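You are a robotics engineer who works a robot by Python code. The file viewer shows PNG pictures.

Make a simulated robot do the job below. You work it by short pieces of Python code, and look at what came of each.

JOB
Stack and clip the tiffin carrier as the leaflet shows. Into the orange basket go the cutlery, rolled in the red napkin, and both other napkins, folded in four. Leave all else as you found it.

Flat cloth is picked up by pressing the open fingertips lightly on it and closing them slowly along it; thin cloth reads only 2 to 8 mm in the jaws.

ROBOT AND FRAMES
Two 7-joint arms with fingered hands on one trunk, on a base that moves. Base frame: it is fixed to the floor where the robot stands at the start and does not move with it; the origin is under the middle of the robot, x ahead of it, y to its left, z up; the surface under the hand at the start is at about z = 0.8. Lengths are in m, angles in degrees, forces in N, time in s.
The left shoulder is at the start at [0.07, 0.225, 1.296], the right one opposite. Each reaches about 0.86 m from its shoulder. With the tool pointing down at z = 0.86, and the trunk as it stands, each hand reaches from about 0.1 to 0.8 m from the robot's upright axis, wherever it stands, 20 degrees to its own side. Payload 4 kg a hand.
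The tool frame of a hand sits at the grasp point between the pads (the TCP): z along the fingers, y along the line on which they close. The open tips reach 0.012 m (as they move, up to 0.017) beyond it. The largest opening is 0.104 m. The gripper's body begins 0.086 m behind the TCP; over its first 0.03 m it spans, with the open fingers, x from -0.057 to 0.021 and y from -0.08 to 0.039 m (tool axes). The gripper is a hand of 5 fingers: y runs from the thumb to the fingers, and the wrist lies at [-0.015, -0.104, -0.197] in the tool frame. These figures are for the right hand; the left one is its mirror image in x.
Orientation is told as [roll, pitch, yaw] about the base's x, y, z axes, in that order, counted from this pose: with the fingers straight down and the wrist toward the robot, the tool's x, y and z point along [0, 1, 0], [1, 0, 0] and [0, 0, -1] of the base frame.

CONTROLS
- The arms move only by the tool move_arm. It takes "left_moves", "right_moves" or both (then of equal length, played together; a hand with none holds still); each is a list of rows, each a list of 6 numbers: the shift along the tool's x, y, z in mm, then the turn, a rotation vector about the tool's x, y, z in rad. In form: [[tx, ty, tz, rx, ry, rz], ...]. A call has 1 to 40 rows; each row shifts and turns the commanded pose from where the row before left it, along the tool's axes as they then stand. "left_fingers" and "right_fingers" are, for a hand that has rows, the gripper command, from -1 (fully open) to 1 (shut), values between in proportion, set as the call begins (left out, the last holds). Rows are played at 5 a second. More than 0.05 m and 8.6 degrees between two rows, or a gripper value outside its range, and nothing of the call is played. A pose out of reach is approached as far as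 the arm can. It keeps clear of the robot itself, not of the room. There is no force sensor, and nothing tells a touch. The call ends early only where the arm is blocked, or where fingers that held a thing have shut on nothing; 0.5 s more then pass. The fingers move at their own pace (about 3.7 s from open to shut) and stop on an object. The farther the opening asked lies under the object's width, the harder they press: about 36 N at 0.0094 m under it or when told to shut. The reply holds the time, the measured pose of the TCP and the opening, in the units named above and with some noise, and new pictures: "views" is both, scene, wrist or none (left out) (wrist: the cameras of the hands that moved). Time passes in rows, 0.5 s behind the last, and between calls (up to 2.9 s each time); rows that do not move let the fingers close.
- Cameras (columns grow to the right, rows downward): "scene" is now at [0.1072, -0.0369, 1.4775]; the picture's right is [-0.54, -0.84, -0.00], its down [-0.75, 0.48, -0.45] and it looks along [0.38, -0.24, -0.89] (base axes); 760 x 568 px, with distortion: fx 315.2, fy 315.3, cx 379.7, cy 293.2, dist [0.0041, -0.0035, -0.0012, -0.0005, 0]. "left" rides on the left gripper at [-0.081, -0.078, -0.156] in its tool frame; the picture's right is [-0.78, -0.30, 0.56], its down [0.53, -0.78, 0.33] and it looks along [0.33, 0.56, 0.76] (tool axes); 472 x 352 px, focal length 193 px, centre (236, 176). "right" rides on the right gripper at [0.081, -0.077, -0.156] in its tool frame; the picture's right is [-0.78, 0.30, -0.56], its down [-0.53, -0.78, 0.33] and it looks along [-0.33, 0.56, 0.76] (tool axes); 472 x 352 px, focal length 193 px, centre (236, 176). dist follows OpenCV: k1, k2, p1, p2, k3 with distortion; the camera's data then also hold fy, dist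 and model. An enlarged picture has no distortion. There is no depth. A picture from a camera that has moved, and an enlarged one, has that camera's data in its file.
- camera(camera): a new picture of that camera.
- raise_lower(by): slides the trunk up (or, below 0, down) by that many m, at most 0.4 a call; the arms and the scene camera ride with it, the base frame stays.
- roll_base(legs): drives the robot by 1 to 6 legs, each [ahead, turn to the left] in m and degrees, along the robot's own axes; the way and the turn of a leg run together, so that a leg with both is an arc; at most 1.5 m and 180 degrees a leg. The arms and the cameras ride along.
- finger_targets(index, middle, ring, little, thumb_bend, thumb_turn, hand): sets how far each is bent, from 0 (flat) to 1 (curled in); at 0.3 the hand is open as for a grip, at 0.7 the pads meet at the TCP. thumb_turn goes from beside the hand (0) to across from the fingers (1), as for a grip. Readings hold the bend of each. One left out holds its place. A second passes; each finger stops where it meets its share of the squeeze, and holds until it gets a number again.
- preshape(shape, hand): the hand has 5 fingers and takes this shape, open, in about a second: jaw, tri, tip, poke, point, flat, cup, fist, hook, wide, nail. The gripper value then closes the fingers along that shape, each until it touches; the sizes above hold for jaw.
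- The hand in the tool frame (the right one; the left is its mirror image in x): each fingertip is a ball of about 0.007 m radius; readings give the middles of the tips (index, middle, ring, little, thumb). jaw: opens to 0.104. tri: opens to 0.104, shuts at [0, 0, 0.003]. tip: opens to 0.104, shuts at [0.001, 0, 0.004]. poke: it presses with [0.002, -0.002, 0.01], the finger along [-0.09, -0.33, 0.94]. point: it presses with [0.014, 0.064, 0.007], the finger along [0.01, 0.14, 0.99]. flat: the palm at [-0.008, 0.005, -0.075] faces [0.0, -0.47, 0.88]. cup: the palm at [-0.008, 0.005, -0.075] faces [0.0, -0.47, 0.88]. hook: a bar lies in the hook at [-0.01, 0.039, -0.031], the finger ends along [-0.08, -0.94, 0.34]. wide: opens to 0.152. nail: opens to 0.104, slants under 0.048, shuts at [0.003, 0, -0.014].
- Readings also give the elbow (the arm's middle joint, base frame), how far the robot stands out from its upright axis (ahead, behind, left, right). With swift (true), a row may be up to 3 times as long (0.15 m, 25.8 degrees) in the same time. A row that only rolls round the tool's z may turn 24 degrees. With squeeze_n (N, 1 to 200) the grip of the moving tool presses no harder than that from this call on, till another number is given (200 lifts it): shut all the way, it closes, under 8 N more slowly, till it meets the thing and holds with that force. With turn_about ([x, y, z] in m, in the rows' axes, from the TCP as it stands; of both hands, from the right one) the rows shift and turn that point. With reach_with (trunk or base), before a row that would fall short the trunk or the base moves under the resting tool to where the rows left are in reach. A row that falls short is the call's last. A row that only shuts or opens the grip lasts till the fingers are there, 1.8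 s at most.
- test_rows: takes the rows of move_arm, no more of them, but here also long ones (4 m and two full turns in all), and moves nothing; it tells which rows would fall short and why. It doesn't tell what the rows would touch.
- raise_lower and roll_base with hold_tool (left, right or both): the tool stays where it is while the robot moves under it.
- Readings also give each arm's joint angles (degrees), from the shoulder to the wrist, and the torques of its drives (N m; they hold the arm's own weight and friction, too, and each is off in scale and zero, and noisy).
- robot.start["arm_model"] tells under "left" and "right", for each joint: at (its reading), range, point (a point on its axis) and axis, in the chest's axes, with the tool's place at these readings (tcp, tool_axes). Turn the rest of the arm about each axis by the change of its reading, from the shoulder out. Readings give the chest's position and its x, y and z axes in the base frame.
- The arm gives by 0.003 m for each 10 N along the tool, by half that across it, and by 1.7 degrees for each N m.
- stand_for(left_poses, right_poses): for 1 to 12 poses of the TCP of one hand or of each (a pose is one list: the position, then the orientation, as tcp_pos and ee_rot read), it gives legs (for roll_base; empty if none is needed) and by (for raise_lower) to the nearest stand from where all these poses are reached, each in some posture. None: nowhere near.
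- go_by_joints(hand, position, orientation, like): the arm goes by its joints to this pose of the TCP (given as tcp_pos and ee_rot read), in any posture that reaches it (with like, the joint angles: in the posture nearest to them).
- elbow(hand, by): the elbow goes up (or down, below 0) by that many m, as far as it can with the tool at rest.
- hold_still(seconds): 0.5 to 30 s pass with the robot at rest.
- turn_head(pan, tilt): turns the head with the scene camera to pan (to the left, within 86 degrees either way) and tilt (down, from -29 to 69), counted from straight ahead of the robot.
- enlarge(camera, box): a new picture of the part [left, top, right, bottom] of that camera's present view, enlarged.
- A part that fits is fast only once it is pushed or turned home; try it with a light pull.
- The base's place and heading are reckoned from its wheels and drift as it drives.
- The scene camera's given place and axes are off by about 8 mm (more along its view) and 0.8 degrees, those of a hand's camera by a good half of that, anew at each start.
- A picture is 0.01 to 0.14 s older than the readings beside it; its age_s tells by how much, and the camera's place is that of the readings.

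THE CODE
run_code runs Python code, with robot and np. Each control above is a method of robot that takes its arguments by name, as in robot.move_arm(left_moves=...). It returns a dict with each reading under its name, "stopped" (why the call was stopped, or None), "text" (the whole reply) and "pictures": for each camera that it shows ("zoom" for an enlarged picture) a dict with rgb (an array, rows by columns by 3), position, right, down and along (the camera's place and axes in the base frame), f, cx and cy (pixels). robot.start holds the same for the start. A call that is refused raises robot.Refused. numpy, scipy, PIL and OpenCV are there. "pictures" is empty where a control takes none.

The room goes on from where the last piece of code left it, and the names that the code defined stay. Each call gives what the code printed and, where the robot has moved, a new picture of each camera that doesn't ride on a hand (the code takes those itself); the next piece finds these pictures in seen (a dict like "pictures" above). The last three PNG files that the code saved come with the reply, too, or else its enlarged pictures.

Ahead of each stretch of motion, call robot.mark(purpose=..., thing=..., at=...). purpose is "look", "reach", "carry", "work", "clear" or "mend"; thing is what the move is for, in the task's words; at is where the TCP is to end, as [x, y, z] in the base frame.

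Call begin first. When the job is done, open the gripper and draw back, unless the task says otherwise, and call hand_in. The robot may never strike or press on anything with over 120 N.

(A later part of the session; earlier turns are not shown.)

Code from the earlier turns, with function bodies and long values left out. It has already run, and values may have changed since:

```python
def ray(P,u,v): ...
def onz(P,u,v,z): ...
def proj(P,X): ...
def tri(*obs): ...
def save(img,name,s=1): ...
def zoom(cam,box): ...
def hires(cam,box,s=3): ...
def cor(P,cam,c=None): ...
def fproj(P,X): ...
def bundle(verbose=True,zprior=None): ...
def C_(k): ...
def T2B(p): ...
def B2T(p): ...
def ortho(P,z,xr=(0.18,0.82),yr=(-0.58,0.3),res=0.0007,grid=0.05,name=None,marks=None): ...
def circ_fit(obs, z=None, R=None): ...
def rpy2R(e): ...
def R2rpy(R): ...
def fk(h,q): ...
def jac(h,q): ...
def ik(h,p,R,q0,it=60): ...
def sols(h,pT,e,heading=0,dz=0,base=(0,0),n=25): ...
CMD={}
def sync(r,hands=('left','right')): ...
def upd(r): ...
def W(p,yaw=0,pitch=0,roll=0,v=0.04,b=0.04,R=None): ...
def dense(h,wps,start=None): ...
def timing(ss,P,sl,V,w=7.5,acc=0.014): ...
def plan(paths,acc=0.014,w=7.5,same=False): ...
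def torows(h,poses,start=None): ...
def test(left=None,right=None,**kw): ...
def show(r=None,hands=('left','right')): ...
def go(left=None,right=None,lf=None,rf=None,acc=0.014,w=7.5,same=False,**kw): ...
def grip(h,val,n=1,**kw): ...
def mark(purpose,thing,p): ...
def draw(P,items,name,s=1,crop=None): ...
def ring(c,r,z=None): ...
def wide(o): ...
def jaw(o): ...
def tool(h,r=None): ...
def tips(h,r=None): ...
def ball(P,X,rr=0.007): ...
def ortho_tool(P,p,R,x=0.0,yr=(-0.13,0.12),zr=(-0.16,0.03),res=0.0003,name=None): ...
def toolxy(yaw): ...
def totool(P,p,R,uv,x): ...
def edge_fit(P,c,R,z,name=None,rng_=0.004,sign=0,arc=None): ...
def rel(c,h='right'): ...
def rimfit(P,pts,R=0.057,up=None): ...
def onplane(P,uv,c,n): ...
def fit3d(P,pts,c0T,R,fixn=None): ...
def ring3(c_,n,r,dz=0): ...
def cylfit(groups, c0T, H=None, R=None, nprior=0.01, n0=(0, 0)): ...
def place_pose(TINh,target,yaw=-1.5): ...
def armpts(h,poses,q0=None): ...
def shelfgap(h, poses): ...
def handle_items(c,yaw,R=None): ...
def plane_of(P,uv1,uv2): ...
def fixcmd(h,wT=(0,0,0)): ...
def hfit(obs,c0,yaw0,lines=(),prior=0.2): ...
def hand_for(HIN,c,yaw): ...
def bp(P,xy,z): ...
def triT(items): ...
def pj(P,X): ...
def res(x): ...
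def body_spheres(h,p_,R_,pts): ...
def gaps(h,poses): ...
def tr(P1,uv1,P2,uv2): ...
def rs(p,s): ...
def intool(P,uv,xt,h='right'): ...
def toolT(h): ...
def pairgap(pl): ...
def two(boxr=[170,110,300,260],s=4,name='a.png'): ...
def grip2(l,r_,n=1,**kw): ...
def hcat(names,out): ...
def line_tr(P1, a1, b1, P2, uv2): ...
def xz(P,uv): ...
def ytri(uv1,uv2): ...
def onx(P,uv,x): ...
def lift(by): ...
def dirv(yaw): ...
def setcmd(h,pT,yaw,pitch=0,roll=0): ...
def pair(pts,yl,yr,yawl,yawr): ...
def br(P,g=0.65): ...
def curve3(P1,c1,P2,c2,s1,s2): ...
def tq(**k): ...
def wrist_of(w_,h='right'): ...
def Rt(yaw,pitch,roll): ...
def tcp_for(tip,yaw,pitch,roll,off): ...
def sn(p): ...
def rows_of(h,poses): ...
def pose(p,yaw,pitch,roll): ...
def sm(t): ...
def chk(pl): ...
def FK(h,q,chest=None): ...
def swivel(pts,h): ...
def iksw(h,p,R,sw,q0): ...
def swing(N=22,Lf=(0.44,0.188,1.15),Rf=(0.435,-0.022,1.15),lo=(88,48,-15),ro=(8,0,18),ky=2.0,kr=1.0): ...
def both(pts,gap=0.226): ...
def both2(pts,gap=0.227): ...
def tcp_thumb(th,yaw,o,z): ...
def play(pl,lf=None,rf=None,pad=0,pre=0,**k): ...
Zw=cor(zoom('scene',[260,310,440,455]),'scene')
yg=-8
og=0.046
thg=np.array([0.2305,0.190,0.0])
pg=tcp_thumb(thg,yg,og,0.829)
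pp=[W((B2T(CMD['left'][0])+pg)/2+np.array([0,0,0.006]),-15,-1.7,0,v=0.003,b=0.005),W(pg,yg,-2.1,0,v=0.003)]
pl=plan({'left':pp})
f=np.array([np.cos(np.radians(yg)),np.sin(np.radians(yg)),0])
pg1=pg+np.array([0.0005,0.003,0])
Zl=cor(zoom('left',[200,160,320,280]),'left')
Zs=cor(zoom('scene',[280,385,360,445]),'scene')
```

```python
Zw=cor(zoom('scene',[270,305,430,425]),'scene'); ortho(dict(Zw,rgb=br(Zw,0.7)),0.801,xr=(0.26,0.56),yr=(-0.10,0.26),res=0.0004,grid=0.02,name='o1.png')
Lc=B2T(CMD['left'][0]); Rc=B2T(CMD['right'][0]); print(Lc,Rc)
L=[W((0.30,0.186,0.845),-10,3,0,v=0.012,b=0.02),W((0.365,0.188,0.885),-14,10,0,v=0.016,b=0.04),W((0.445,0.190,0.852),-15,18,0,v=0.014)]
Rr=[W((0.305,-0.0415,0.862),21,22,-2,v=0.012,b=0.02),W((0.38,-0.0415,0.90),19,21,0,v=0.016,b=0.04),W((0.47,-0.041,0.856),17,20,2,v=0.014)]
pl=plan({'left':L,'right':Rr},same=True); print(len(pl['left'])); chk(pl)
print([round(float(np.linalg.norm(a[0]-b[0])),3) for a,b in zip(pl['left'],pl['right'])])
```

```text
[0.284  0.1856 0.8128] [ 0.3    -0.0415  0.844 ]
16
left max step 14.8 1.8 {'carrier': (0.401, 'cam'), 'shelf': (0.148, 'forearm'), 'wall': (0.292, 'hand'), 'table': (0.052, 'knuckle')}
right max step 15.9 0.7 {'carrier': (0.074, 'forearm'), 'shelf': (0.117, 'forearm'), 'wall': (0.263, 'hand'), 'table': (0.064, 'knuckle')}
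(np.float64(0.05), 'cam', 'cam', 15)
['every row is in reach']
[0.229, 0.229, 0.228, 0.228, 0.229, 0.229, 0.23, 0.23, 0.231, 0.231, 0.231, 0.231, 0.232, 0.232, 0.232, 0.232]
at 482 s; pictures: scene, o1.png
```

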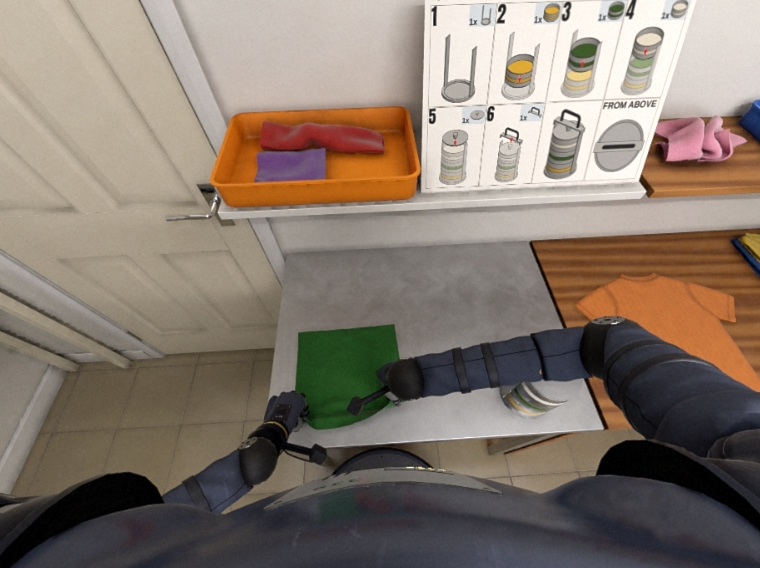

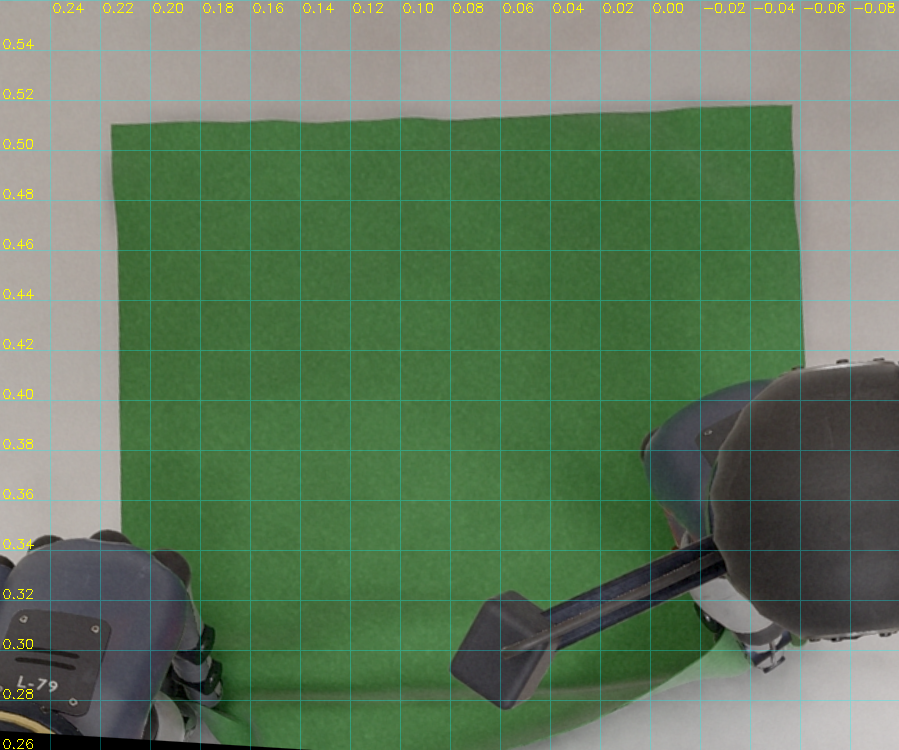

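```python
L=[W((0.298,0.186,0.845),-10,5,0,v=0.011,b=0.02),W((0.362,0.188,0.888),-14,18,0,v=0.015,b=0.04),W((0.44,0.190,0.858),-15,26,0,v=0.014)]
Rr=[W((0.303,-0.0415,0.864),21,23,-2,v=0.011,b=0.02),W((0.377,-0.0415,0.905),19,25,0,v=0.015,b=0.04),W((0.465,-0.041,0.864),17,27,2,v=0.014)]
pl=plan({'left':L,'right':Rr},same=True); chk(pl)
mark('work','green napkin',(0.503,-0.041,0.824))
r=play(pl)
Zs=cor(zoom('scene',[270,290,430,410]),'scene'); save(br(Zs,0.7),'z2.png',1.5)
rr=robot.camera(camera='left'); Pl=cor(rr['pictures']['left'],'left'); save(br(Pl,0.7),'l.png',2)
rr=robot.camera(camera='right'); Pr=cor(rr['pictures']['right'],'right'); save(br(Pr,0.7),'r.png',2)
```

```text
left max step 14.4 2.6 {'carrier': (0.397, 'cam'), 'shelf': (0.122, 'forearm'), 'wall': (0.286, 'hand'), 'table': (0.052, 'knuckle')}
right max step 15.1 0.8 {'carrier': (0.075, 'forearm'), 'shelf': (0.095, 'forearm'), 'wall': (0.259, 'hand'), 'table': (0.064, 'knuckle')}
(np.float64(0.037), 'cam', 'cam', 15)
['every row is in reach']
left T [0.4393 0.1892 0.8566] rpy [ -0.3  25.4 -15.1] err mm [-0.7 -0.8 -1.4] w 0.0 q [23.2, 33.2, -51.8, 87.0, 34.2, -68.5, 26.6] elb [0.2  0.39 1.15]
right T [ 0.4652 -0.0402  0.8646] rpy [ 1.9 27.  16.9] err mm [0.2 0.8 0.6] w 0.0 q [52.0, 17.2, -91.7, 72.7, 50.4, -60.2, 49.5] elb [ 0.32 -0.31  1.21]
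t 485.5 chest z 1.4108 stopped None
at 486 s; pictures: scene, z2.png, l.png, r.png
```

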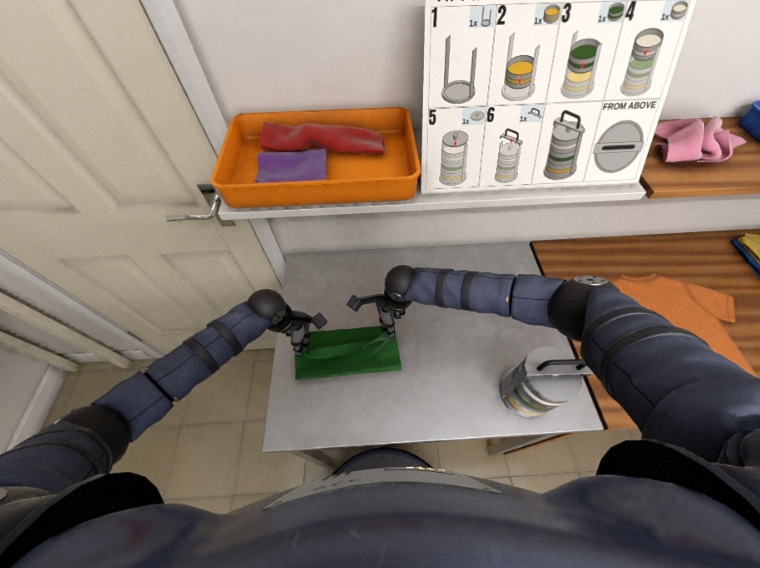

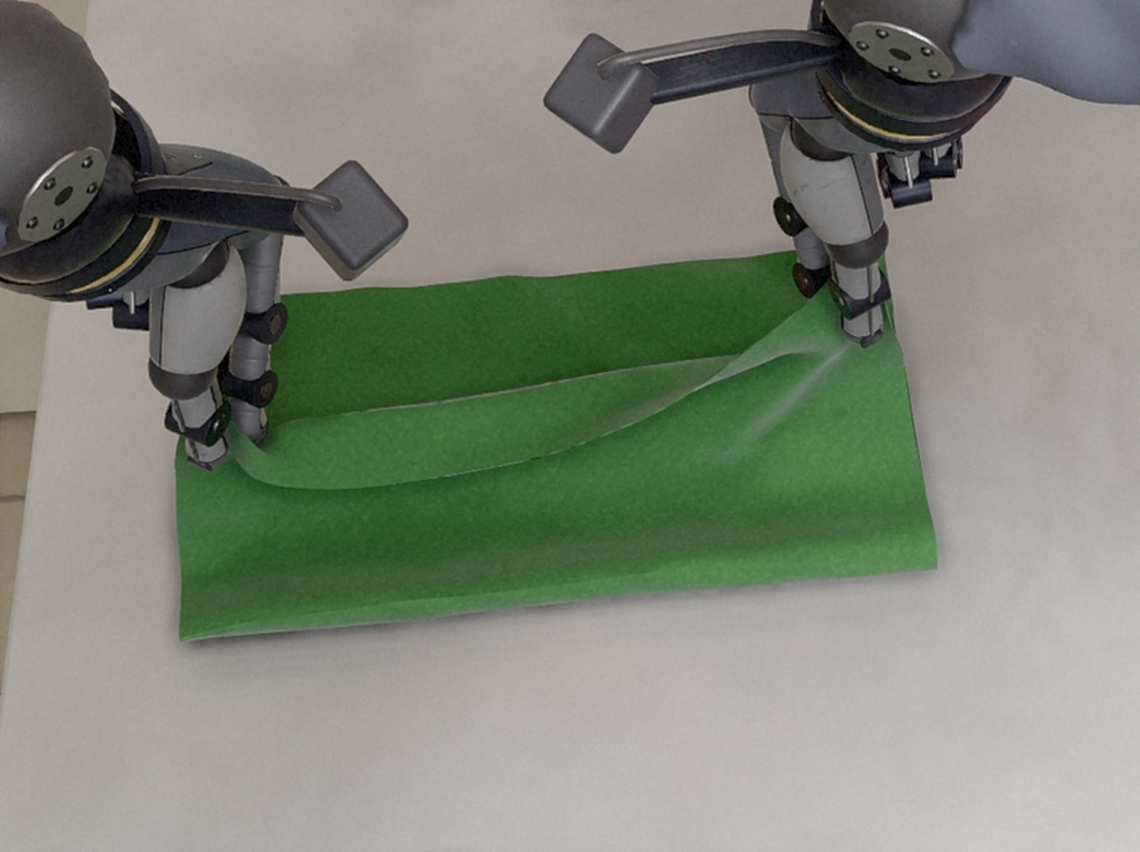

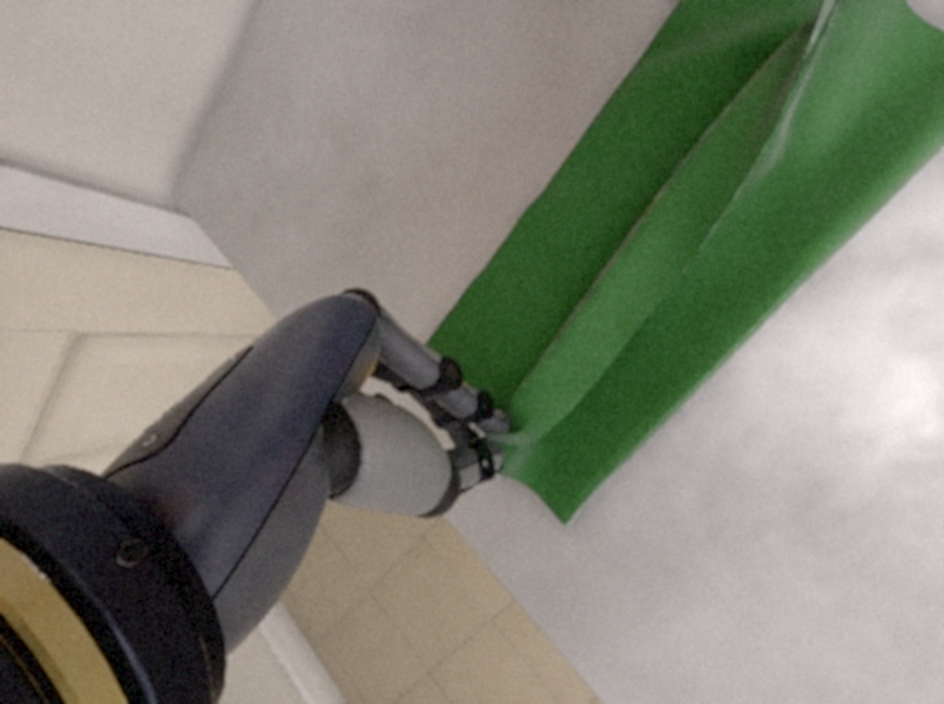

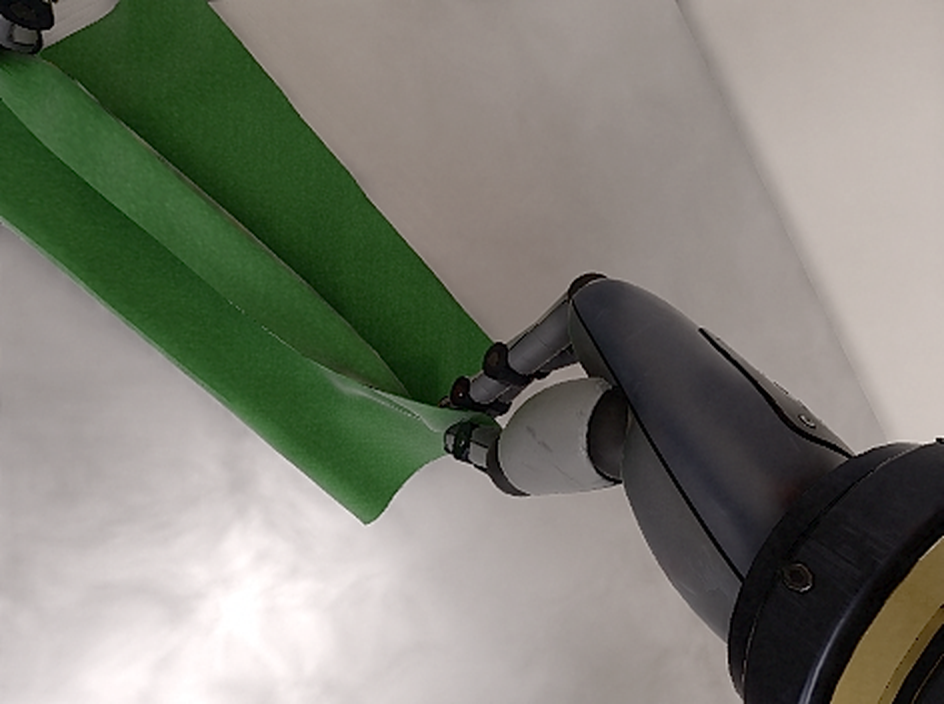

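```python
ortho(dict(Zs,rgb=br(Zs,0.7)),0.802,xr=(0.34,0.58),yr=(-0.10,0.26),res=0.00035,grid=0.02,name='o1.png')
print(tr(Zs,(181/1.5,640/1.5),Pl,(566/2,523/2)), tr(Zs,(936/1.5,568/1.5),Pr,(367/2,524/2)))
print(np.round([B2T(t) for t in tips('left')],4)[[0,1,4]],np.round([B2T(t) for t in tips('right')],4)[[0,1,4]])
```

```text
(array([0.3725, 0.2122, 0.8072]), np.float64(1.4)) (array([ 0.3839, -0.0649,  0.8006]), np.float64(1.1))
[[0.4353 0.1805 0.852 ]
 [0.4409 0.1987 0.8525]
 [0.4271 0.1924 0.8581]] [[ 0.4624 -0.0317  0.86  ]
 [ 0.4668 -0.0472  0.8588]
 [ 0.4573 -0.0426  0.8661]]
at 486 s; pictures: o1.png
```

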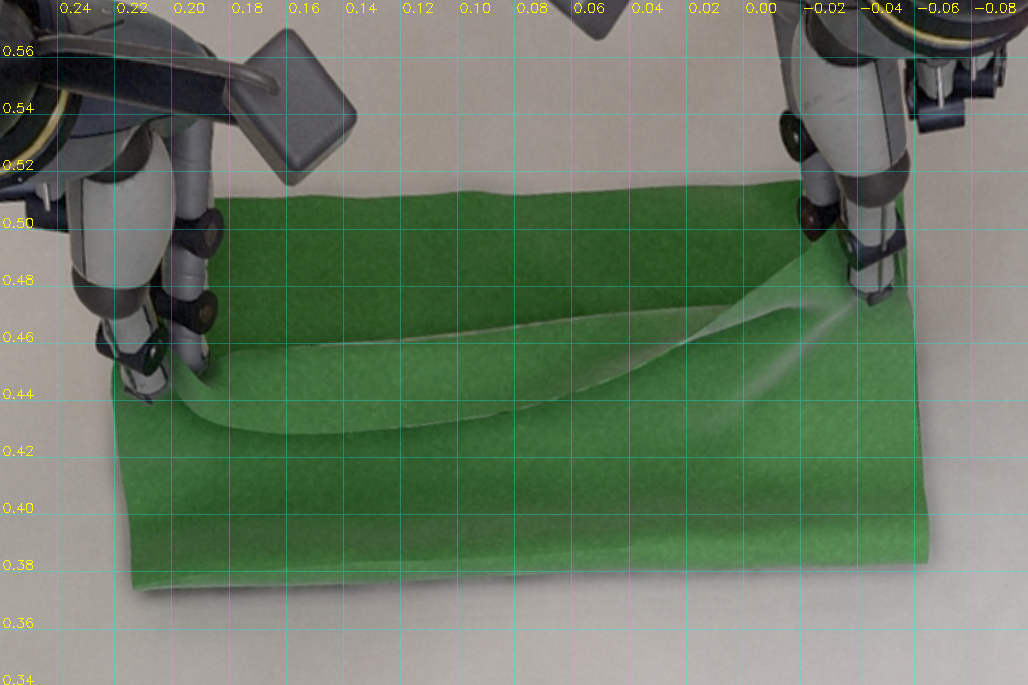

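```python
L=[W((0.470,0.192,0.834),-15,28,0,v=0.01)]
Rr=[W((0.499,-0.0405,0.834),17,28,2,v=0.01)]
pl=plan({'left':L,'right':Rr},same=True); chk(pl); r=play(pl)
L=[W((0.486,0.189,0.834),-15,26,0,v=0.003)]
Rr=[W((0.514,-0.037,0.834),17,26,2,v=0.003)]
pl=plan({'left':L,'right':Rr},same=True); print(pairgap(pl))
r=play(pl,lf=jaw(0.035),rf=jaw(0.035),pad=1)
Zs=cor(zoom('scene',[270,290,430,410]),'scene'); save(br(Zs,0.7),'z2.png',1.5)
rr=robot.camera(camera='left'); Pl=cor(rr['pictures']['left'],'left'); save(br(Pl,0.7),'l.png',2)
rr=robot.camera(camera='right'); Pr=cor(rr['pictures']['right'],'right'); save(br(Pr,0.7),'r.png',2)
```

```text
left max step 7.4 0.4 {'carrier': (0.404, 'cam'), 'shelf': (0.112, 'forearm'), 'wall': (0.253, 'hand'), 'table': (0.045, 'knuckle')}
right max step 8.7 0.2 {'carrier': (0.114, 'forearm'), 'shelf': (0.091, 'forearm'), 'wall': (0.223, 'hand'), 'table': (0.045, 'knuckle')}
(np.float64(0.036), 'cam', 'cam', 2)
['every row is in reach']
left T [0.4699 0.1915 0.832 ] rpy [  0.1  27.6 -14.9] err mm [-0.1 -0.5 -2. ] w 0.0 q [27.6, 27.6, -52.3, 73.7, 36.3, -66.1, 20.7] elb [0.22 0.36 1.15]
right T [ 0.4989 -0.0391  0.8345] rpy [ 2.3 28.1 17.1] err mm [-0.1  1.4  0.5] w 0.0 q [50.9, 10.2, -90.0, 55.3, 55.7, -55.3, 38.3] elb [ 0.32 -0.27  1.2 ]
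t 487.2 chest z 1.4107 stopped None
(np.float64(0.033), 'cam', 'cam', 5)
left T [0.4855 0.1888 0.8323] rpy [ -0.  26. -15.] err mm [-0.5 -0.2 -1.7] w 0.0335 q [28.8, 26.4, -52.0, 71.3, 36.2, -64.4, 19.7] elb [0.23 0.36 1.15]
right T [ 0.5142 -0.036   0.8345] rpy [ 1.8 26.1 16.9] err mm [0.2 1.  0.5] w 0.0345 q [51.2, 8.8, -89.5, 52.5, 54.8, -53.6, 37.5] elb [ 0.33 -0.26  1.2 ]
t 488.9 chest z 1.4107 stopped None
at 489 s; pictures: scene, z2.png, l.png, r.png
```

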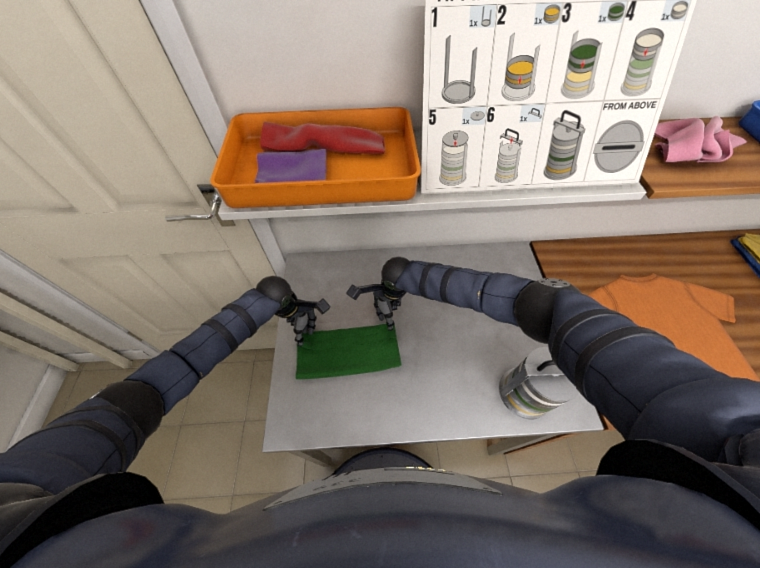

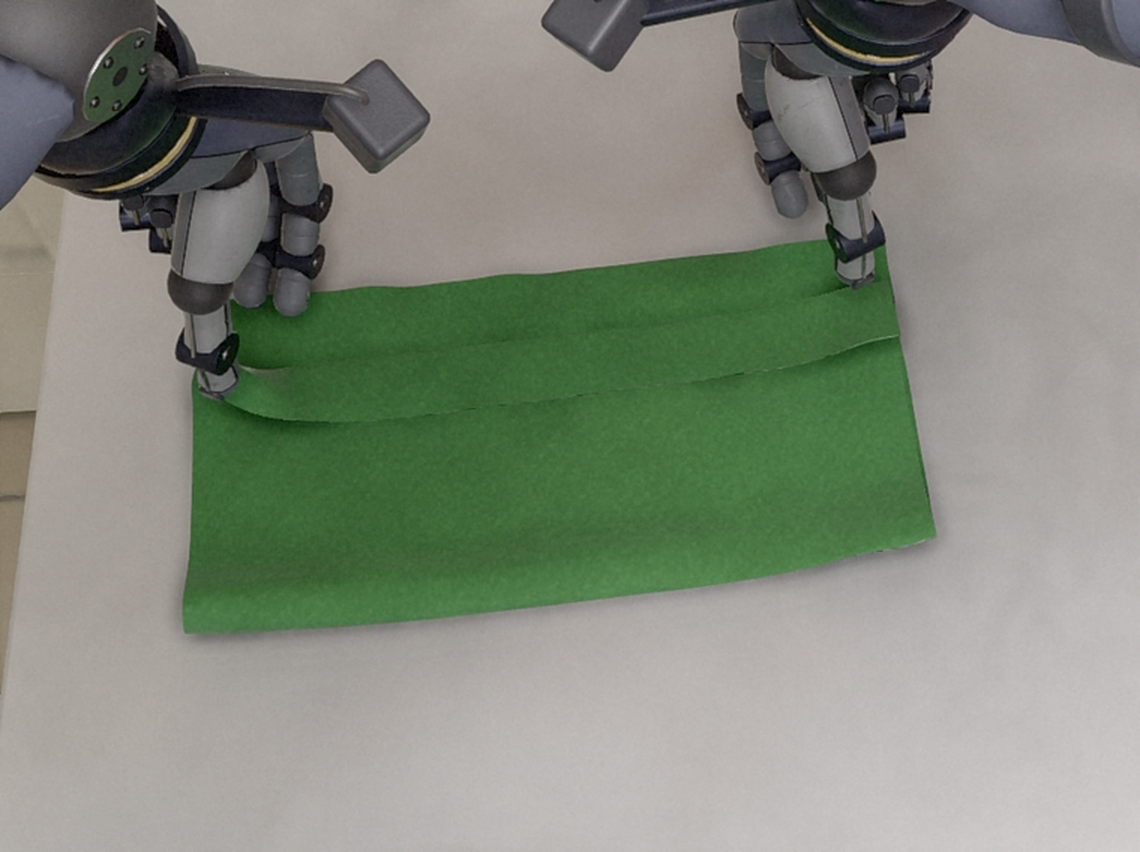

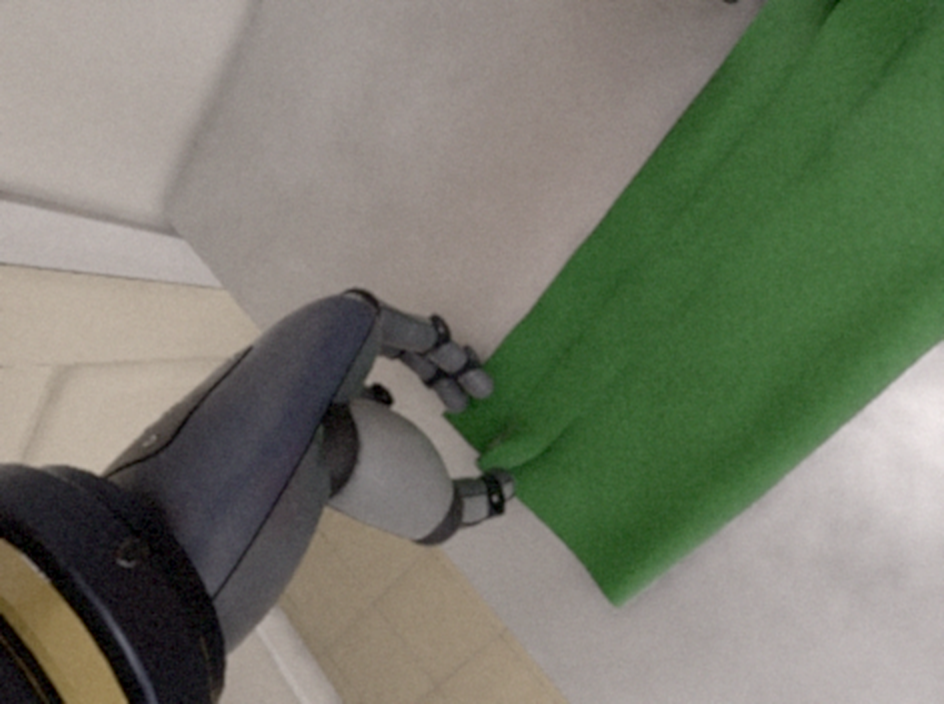

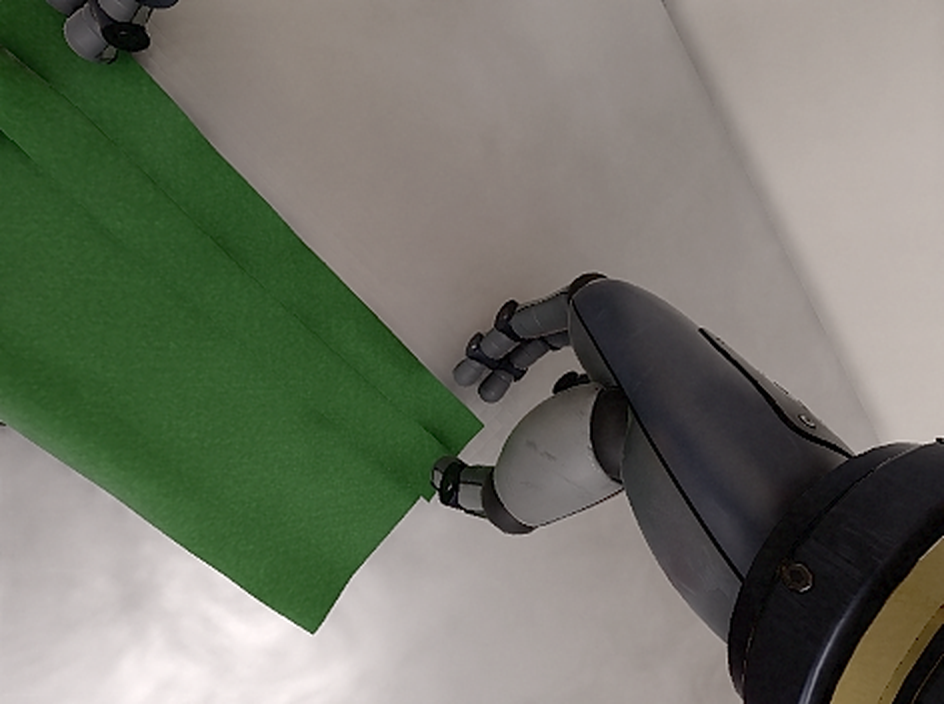

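```python
ZsL=cor(zoom('scene',[285,325,333,361]),'scene'); ZsR=cor(zoom('scene',[365,308,413,344]),'scene')
Zl=cor(zoom('left',[210,180,310,260]),'left'); Zr=cor(zoom('right',[165,190,265,270]),'right')
save(br(ZsL,0.55),'a1.png',1); save(br(ZsR,0.55),'a2.png',1); hcat(['a1.png','a2.png'],'a.png')
save(br(Zl,0.55),'b1.png',1.6); save(br(Zr,0.55),'b2.png',1.6); hcat(['b1.png','b2.png'],'b.png')
ortho(dict(Zs,rgb=br(Zs,0.6)),0.803,xr=(0.34,0.58),yr=(-0.10,0.26),res=0.00035,grid=0.02,name='o1.png')
print(np.round([B2T(t) for t in tips('left')],4)[[0,1,4]],np.round([B2T(t) for t in tips('right')],4)[[0,1,4]])
```

```text
[[0.5024 0.1763 0.8173]
 [0.508  0.1919 0.8171]
 [0.4615 0.195  0.8404]] [[ 0.5313 -0.0215  0.821 ]
 [ 0.536  -0.0386  0.8196]
 [ 0.4914 -0.0421  0.842 ]]
at 489 s; pictures: a.png, b.png, o1.png
```

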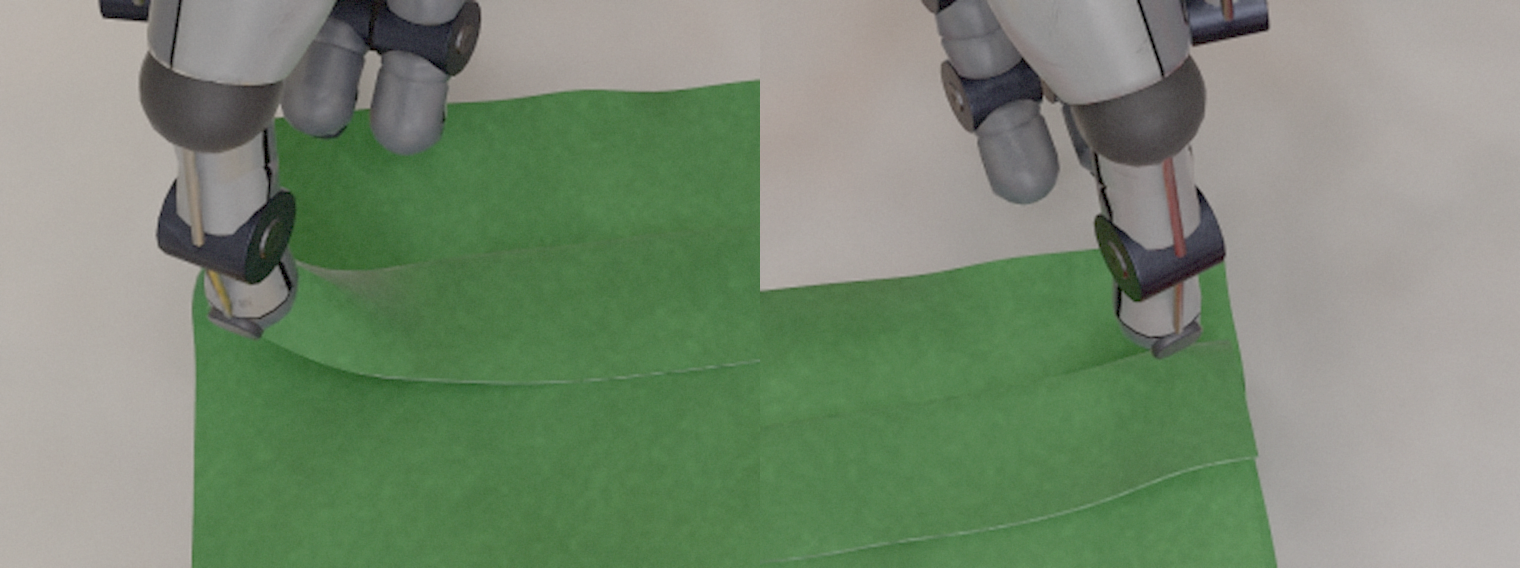

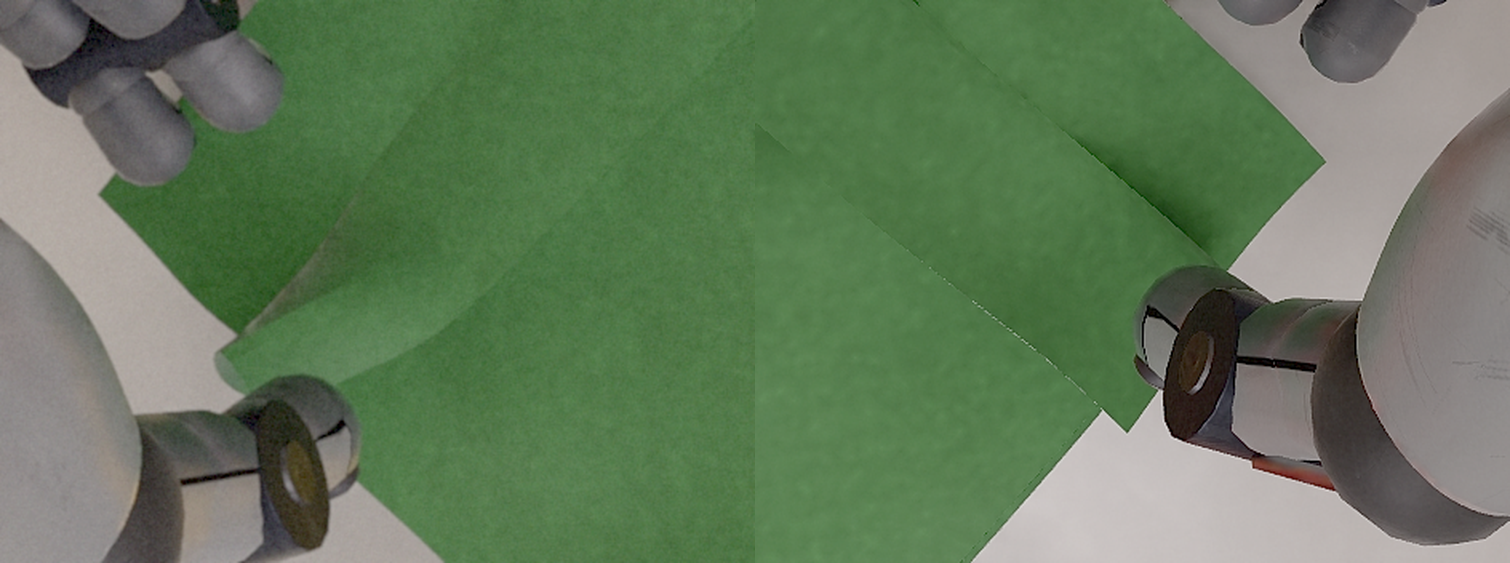

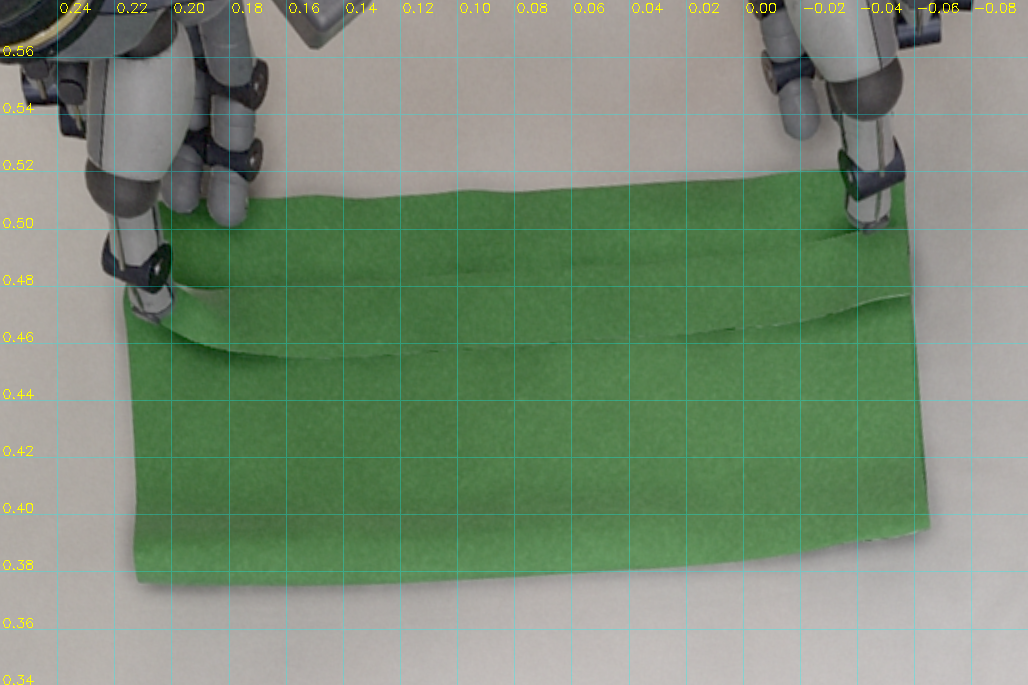

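```python
print('right corner',tr(ZsR,(1257-760,457),Zr,((1128-755)/1.6,432/1.6)))
e=curve3(ZsR,[(450,461),(400,475),(340,495),(260,516),(150,537),(30,556)],Zr,[(373,432),(346,408),(280,352),(220,302),(170,262),(80,190),(2,127)],1,1.6)
print('left')
e=curve3(ZsL,[(265,338),(300,356),(340,370),(400,379),(480,383),(560,382),(680,372)],Zl,[(230,365),(260,385),(300,390),(340,381),(400,355),(450,322),(520,250),(600,175),(700,80)],1,1.6)
print('left fold'); e=curve3(ZsL,[(300,262),(330,269),(370,269),(420,265),(500,252)],Zl,[(218,352),(250,328),(300,275),(350,200),(400,130),(450,60),(490,5)],1,1.6)
```

```text
right corner (array([ 0.4726, -0.0588,  0.8128]), np.float64(0.4))
(450, 461) [ 0.4722 -0.0502  0.813 ] 0.0 [332. 396.]
(400, 475) [ 0.4711 -0.0412  0.8107] 0.1 [285. 356.]
(340, 495) [ 0.4696 -0.0304  0.8068] 0.1 [224. 305.]
(260, 516) [ 0.4677 -0.0158  0.804 ] 0.1 [145. 242.]
(150, 537) [0.4655 0.0042 0.8028] 0.0 [ 37. 155.]
(30, 556) [0.4635 0.0185 0.8077] 15.1 [  2. 127.]
left
(265, 338) [0.4624 0.201  0.8121] 0.0 [344. 379.]
(300, 356) [0.4599 0.1953 0.8091] 0.1 [386. 361.]
(340, 370) [0.458  0.1888 0.8063] 0.2 [428. 337.]
(400, 379) [0.4572 0.1788 0.8024] 0.0 [481. 290.]
(480, 383) [0.457  0.1652 0.7988] 0.1 [548. 224.]
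(560, 382) [0.4566 0.1513 0.7981] 0.3 [614. 162.]
(680, 372) [0.4566 0.1317 0.7991] 4.4 [700.  80.]
left fold
(300, 262) [0.4779 0.1965 0.8091] 0.1 [297. 279.]
(330, 269) [0.4791 0.1926 0.8026] 0.1 [319. 247.]
(370, 269) [0.4806 0.1865 0.7984] 0.2 [345. 208.]
(420, 265) [0.4821 0.178  0.7955] 0.1 [378. 161.]
(500, 252) [0.484  0.1637 0.7948] 0.0 [429.  89.]
at 489 s; pictures: none, as the robot has not moved
```

```python
def thumb_pose(h,th,yaw,pitch,roll,v,b):
    off=np.array(r[h+'_fingertips'][4]); 
    return W(np.array(th)-Rt(yaw,pitch,roll)@off,yaw,pitch,roll,v=v,b=b)
oL=(-15,-12,0); oR=(17,-12,-4)
sagL=np.array([0.0005,0.0005,0.0016]); sagR=np.array([0,-0.001,-0.0004])
def arc(h,hx,y,o,sag,out):
    pts=[(hx-0.040,y,0.826,0.012,0.006),(hx-0.037,y,0.8122,0.006,0.003),(hx-0.024,y,0.8122,0.005,0.004),(hx-0.012,y,0.818,0.005,0.005),(hx+0.002,y,0.822,0.005,0.005),(hx+0.016,y+out*0.001,0.816,0.005,0.004)]
    return [thumb_pose(h,np.array(p[:3])+sag,*o,p[3],p[4]) for p in pts]
L=arc('left',0.481,0.203,oL,sagL,1); Rr=arc('right',0.495,-0.049,oR,sagR,-1)
pl=plan({'left':L,'right':Rr},same=True); print(len(pl['left'])); chk(pl)
```

```text
19
left max step 5.9 7.4 {'carrier': (0.412, 'cam'), 'shelf': (0.119, 'forearm'), 'wall': (0.242, 'knuckle'), 'table': (0.051, 'knuckle')}
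right max step 7.2 7.5 {'carrier': (0.039, 'forearm'), 'shelf': (0.099, 'forearm'), 'wall': (0.221, 'hand'), 'table': (0.05, 'knuckle')}
(np.float64(0.038), 'cam', 'cam', 0)
['every row is in reach']
at 489 s; pictures: scene
```

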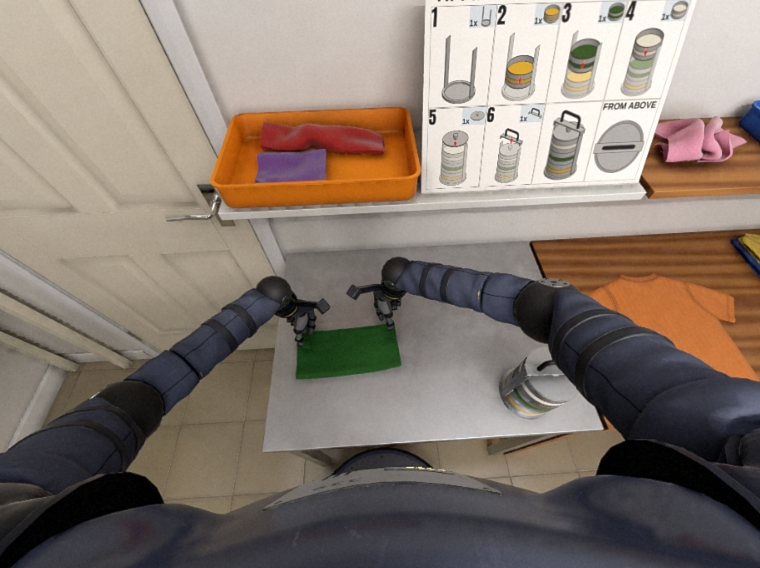

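```python
for oL,oR in [((-18,-12,3),(10,-10,-9)),((-20,-12,4),(8,-9,-10))]:
    L=arc('left',0.481,0.203,oL,sagL,1); Rr=arc('right',0.495,-0.049,oR,sagR,-1)
    pl=plan({'left':L,'right':Rr},same=True); print(gaps('right',pl['right'])['carrier'],pairgap(pl))
oL,oR=(-18,-12,3),(10,-10,-9)
L=arc('left',0.481,0.203,oL,sagL,1); Rr=arc('right',0.495,-0.049,oR,sagR,-1)
pl=plan({'left':L[:2],'right':Rr[:2]},same=True); chk(pl)
mark('work','green napkin',B2T(Rr[-1]['p']))
r=play(pl)
print(np.round([B2T(t) for t in tips('left')],4)[[0,1,4]],np.round([B2T(t) for t in tips('right')],4)[[0,1,4]])
Zl=cor(zoom('left',[200,170,310,270]),'left'); Zr=cor(zoom('right',[162,170,272,270]),'right')
save(br(Zl,0.55),'b1.png',1.6); save(br(Zr,0.55),'b2.png',1.6); hcat(['b1.png','b2.png'],'b.png')
```

```text
(0.058, 'forearm') (np.float64(0.036), 'cam', 'cam', 0)
(0.062, 'forearm') (np.float64(0.035), 'cam', 'cam', 0)
left max step 5.9 7.5 {'carrier': (0.411, 'cam'), 'shelf': (0.119, 'forearm'), 'wall': (0.248, 'hand'), 'table': (0.051, 'knuckle')}
right max step 7.2 7.4 {'carrier': (0.058, 'forearm'), 'shelf': (0.099, 'forearm'), 'wall': (0.221, 'hand'), 'table': (0.05, 'knuckle')}
(np.float64(0.036), 'cam', 'cam', 0)
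['every row is in reach']
left T [0.4674 0.1958 0.821 ] rpy [  2.7 -12.3 -17.8] err mm [-0.4 -0.2 -1.7] w 0.0335 q [1.0, 32.4, -39.4, 86.6, -8.3, -24.0, 41.8] elb [0.09 0.39 1.12]
right T [ 0.4812 -0.0446  0.8198] rpy [-8.8 -9.9 10.1] err mm [0.1 1.4 0. ] w 0.0345 q [38.6, 17.6, -98.0, 77.0, -13.2, -60.7, 91.8] elb [ 0.27 -0.31  1.16]
t 491.0 chest z 1.4104 stopped None
[[0.4887 0.1811 0.821 ]
 [0.4947 0.1965 0.8224]
 [0.4441 0.2032 0.812 ]] [[ 0.5043 -0.0322  0.8194]
 [ 0.5072 -0.0497  0.8212]
 [ 0.4581 -0.0486  0.8119]]
at 491 s; pictures: scene, b.png
```

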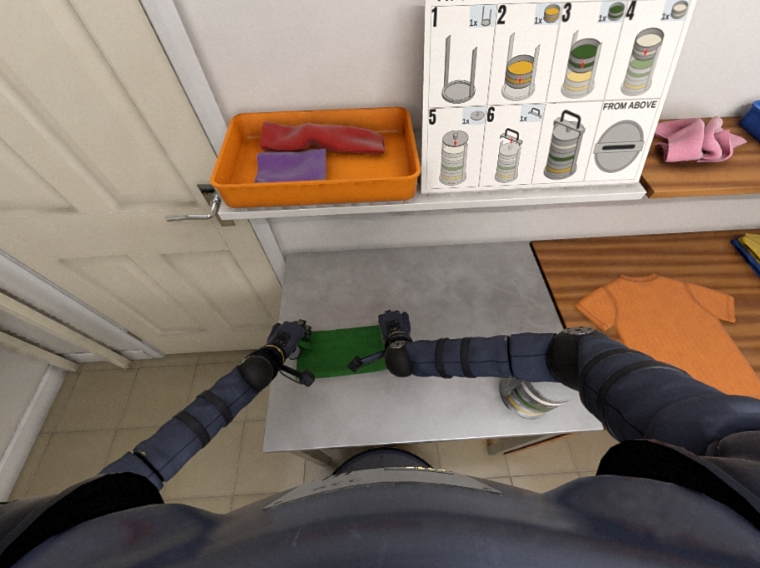

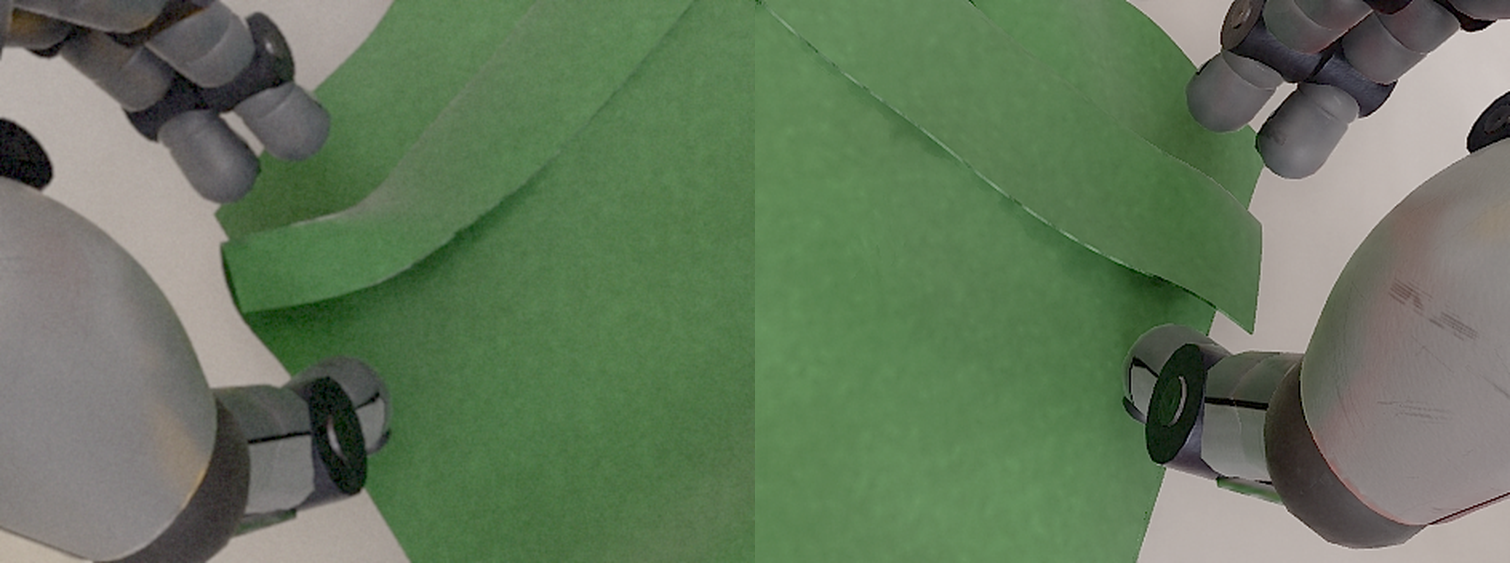

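```python
e=curve3(ZsL,[(265,338),(300,356),(340,370),(400,379),(480,383)],Zl,[(243,311),(300,305),(360,289),(410,268),(460,232),(520,187),(600,110),(690,8)],1,1.6)
print('right corner',tr(ZsR,(1257-760,457),Zr,((1252-755)/1.6,333/1.6)))
print(np.round(B2T(onz(Zl,243/1.6,311/1.6,0.816)),4),np.round(B2T(onz(Zl,243/1.6,311/1.6,0.822)),4),np.round(B2T(onz(Zl,222/1.6,244/1.6,0.825)),4))
```

```text
(265, 338) [0.4603 0.1998 0.817 ] 0.0 [310. 302.]
(300, 356) [0.4571 0.1937 0.8156] 0.0 [348. 292.]
(340, 370) [0.4549 0.187  0.8136] 0.1 [388. 277.]
(400, 379) [0.4537 0.177  0.8108] 0.2 [441. 246.]
(480, 383) [0.4532 0.1634 0.8078] 0.1 [510. 195.]
right corner (array([ 0.4727, -0.0585,  0.8132]), np.float64(0.7))
[0.4711 0.2122 0.816 ] [0.4655 0.2093 0.822 ] [0.4775 0.2054 0.825 ]
at 491 s; pictures: none, as the robot has not moved
```

```python
def arc2(h,hx,y,o,sag,out,z0):
    pts=[(hx-0.033,y,z0,0.005,0.002),(hx-0.020,y,z0,0.005,0.003),(hx-0.010,y,0.817,0.005,0.005),(hx+0.003,y,0.821,0.005,0.005),(hx+0.016,y+out*0.001,0.816,0.005,0.004)]
    return [thumb_pose(h,np.array(p[:3])+sag,*o,p[3],p[4]) for p in pts]
L=arc2('left',0.481,0.2025,oL,sagL,1,0.8114); Rr=arc2('right',0.495,-0.052,oR,sagR,-1,0.8111)
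pl=plan({'left':L,'right':Rr},same=True); print(len(pl['left']))
r=play(pl)
print(np.round([B2T(t) for t in tips('left')],4)[[0,1,4]],np.round([B2T(t) for t in tips('right')],4)[[0,1,4]])
Zl=cor(zoom('left',[200,110,420,290]),'left'); Zr=cor(zoom('right',[52,110,272,290]),'right')
save(br(Zl,0.55),'b1.png',1.6); save(br(Zr,0.55),'b2.png',1.6); hcat(['b1.png','b2.png'],'b.png')
Zs=cor(zoom('scene',[270,290,430,410]),'scene'); save(br(Zs,0.6),'z2.png',1.5)
```

```text
12
left T [0.5208 0.1963 0.825 ] rpy [  2.7 -12.3 -17.8] err mm [-0.  -0.2 -1.5] w 0.0335 q [10.9, 31.3, -44.0, 78.9, -0.9, -23.3, 38.9] elb [0.14 0.38 1.13]
right T [ 0.5341 -0.0483  0.8243] rpy [-8.8 -9.9 10.1] err mm [-0.1  1.7  0.7] w 0.0345 q [42.4, 15.1, -96.6, 68.9, -8.6, -54.1, 89.0] elb [ 0.29 -0.29  1.17]
t 493.8 chest z 1.4098 stopped None
[[0.5421 0.1816 0.825 ]
 [0.5481 0.197  0.8264]
 [0.4975 0.2037 0.816 ]] [[ 0.5571 -0.0359  0.8239]
 [ 0.5601 -0.0534  0.8257]
 [ 0.5109 -0.0523  0.8164]]
at 494 s; pictures: scene, b.png, z2.png
```

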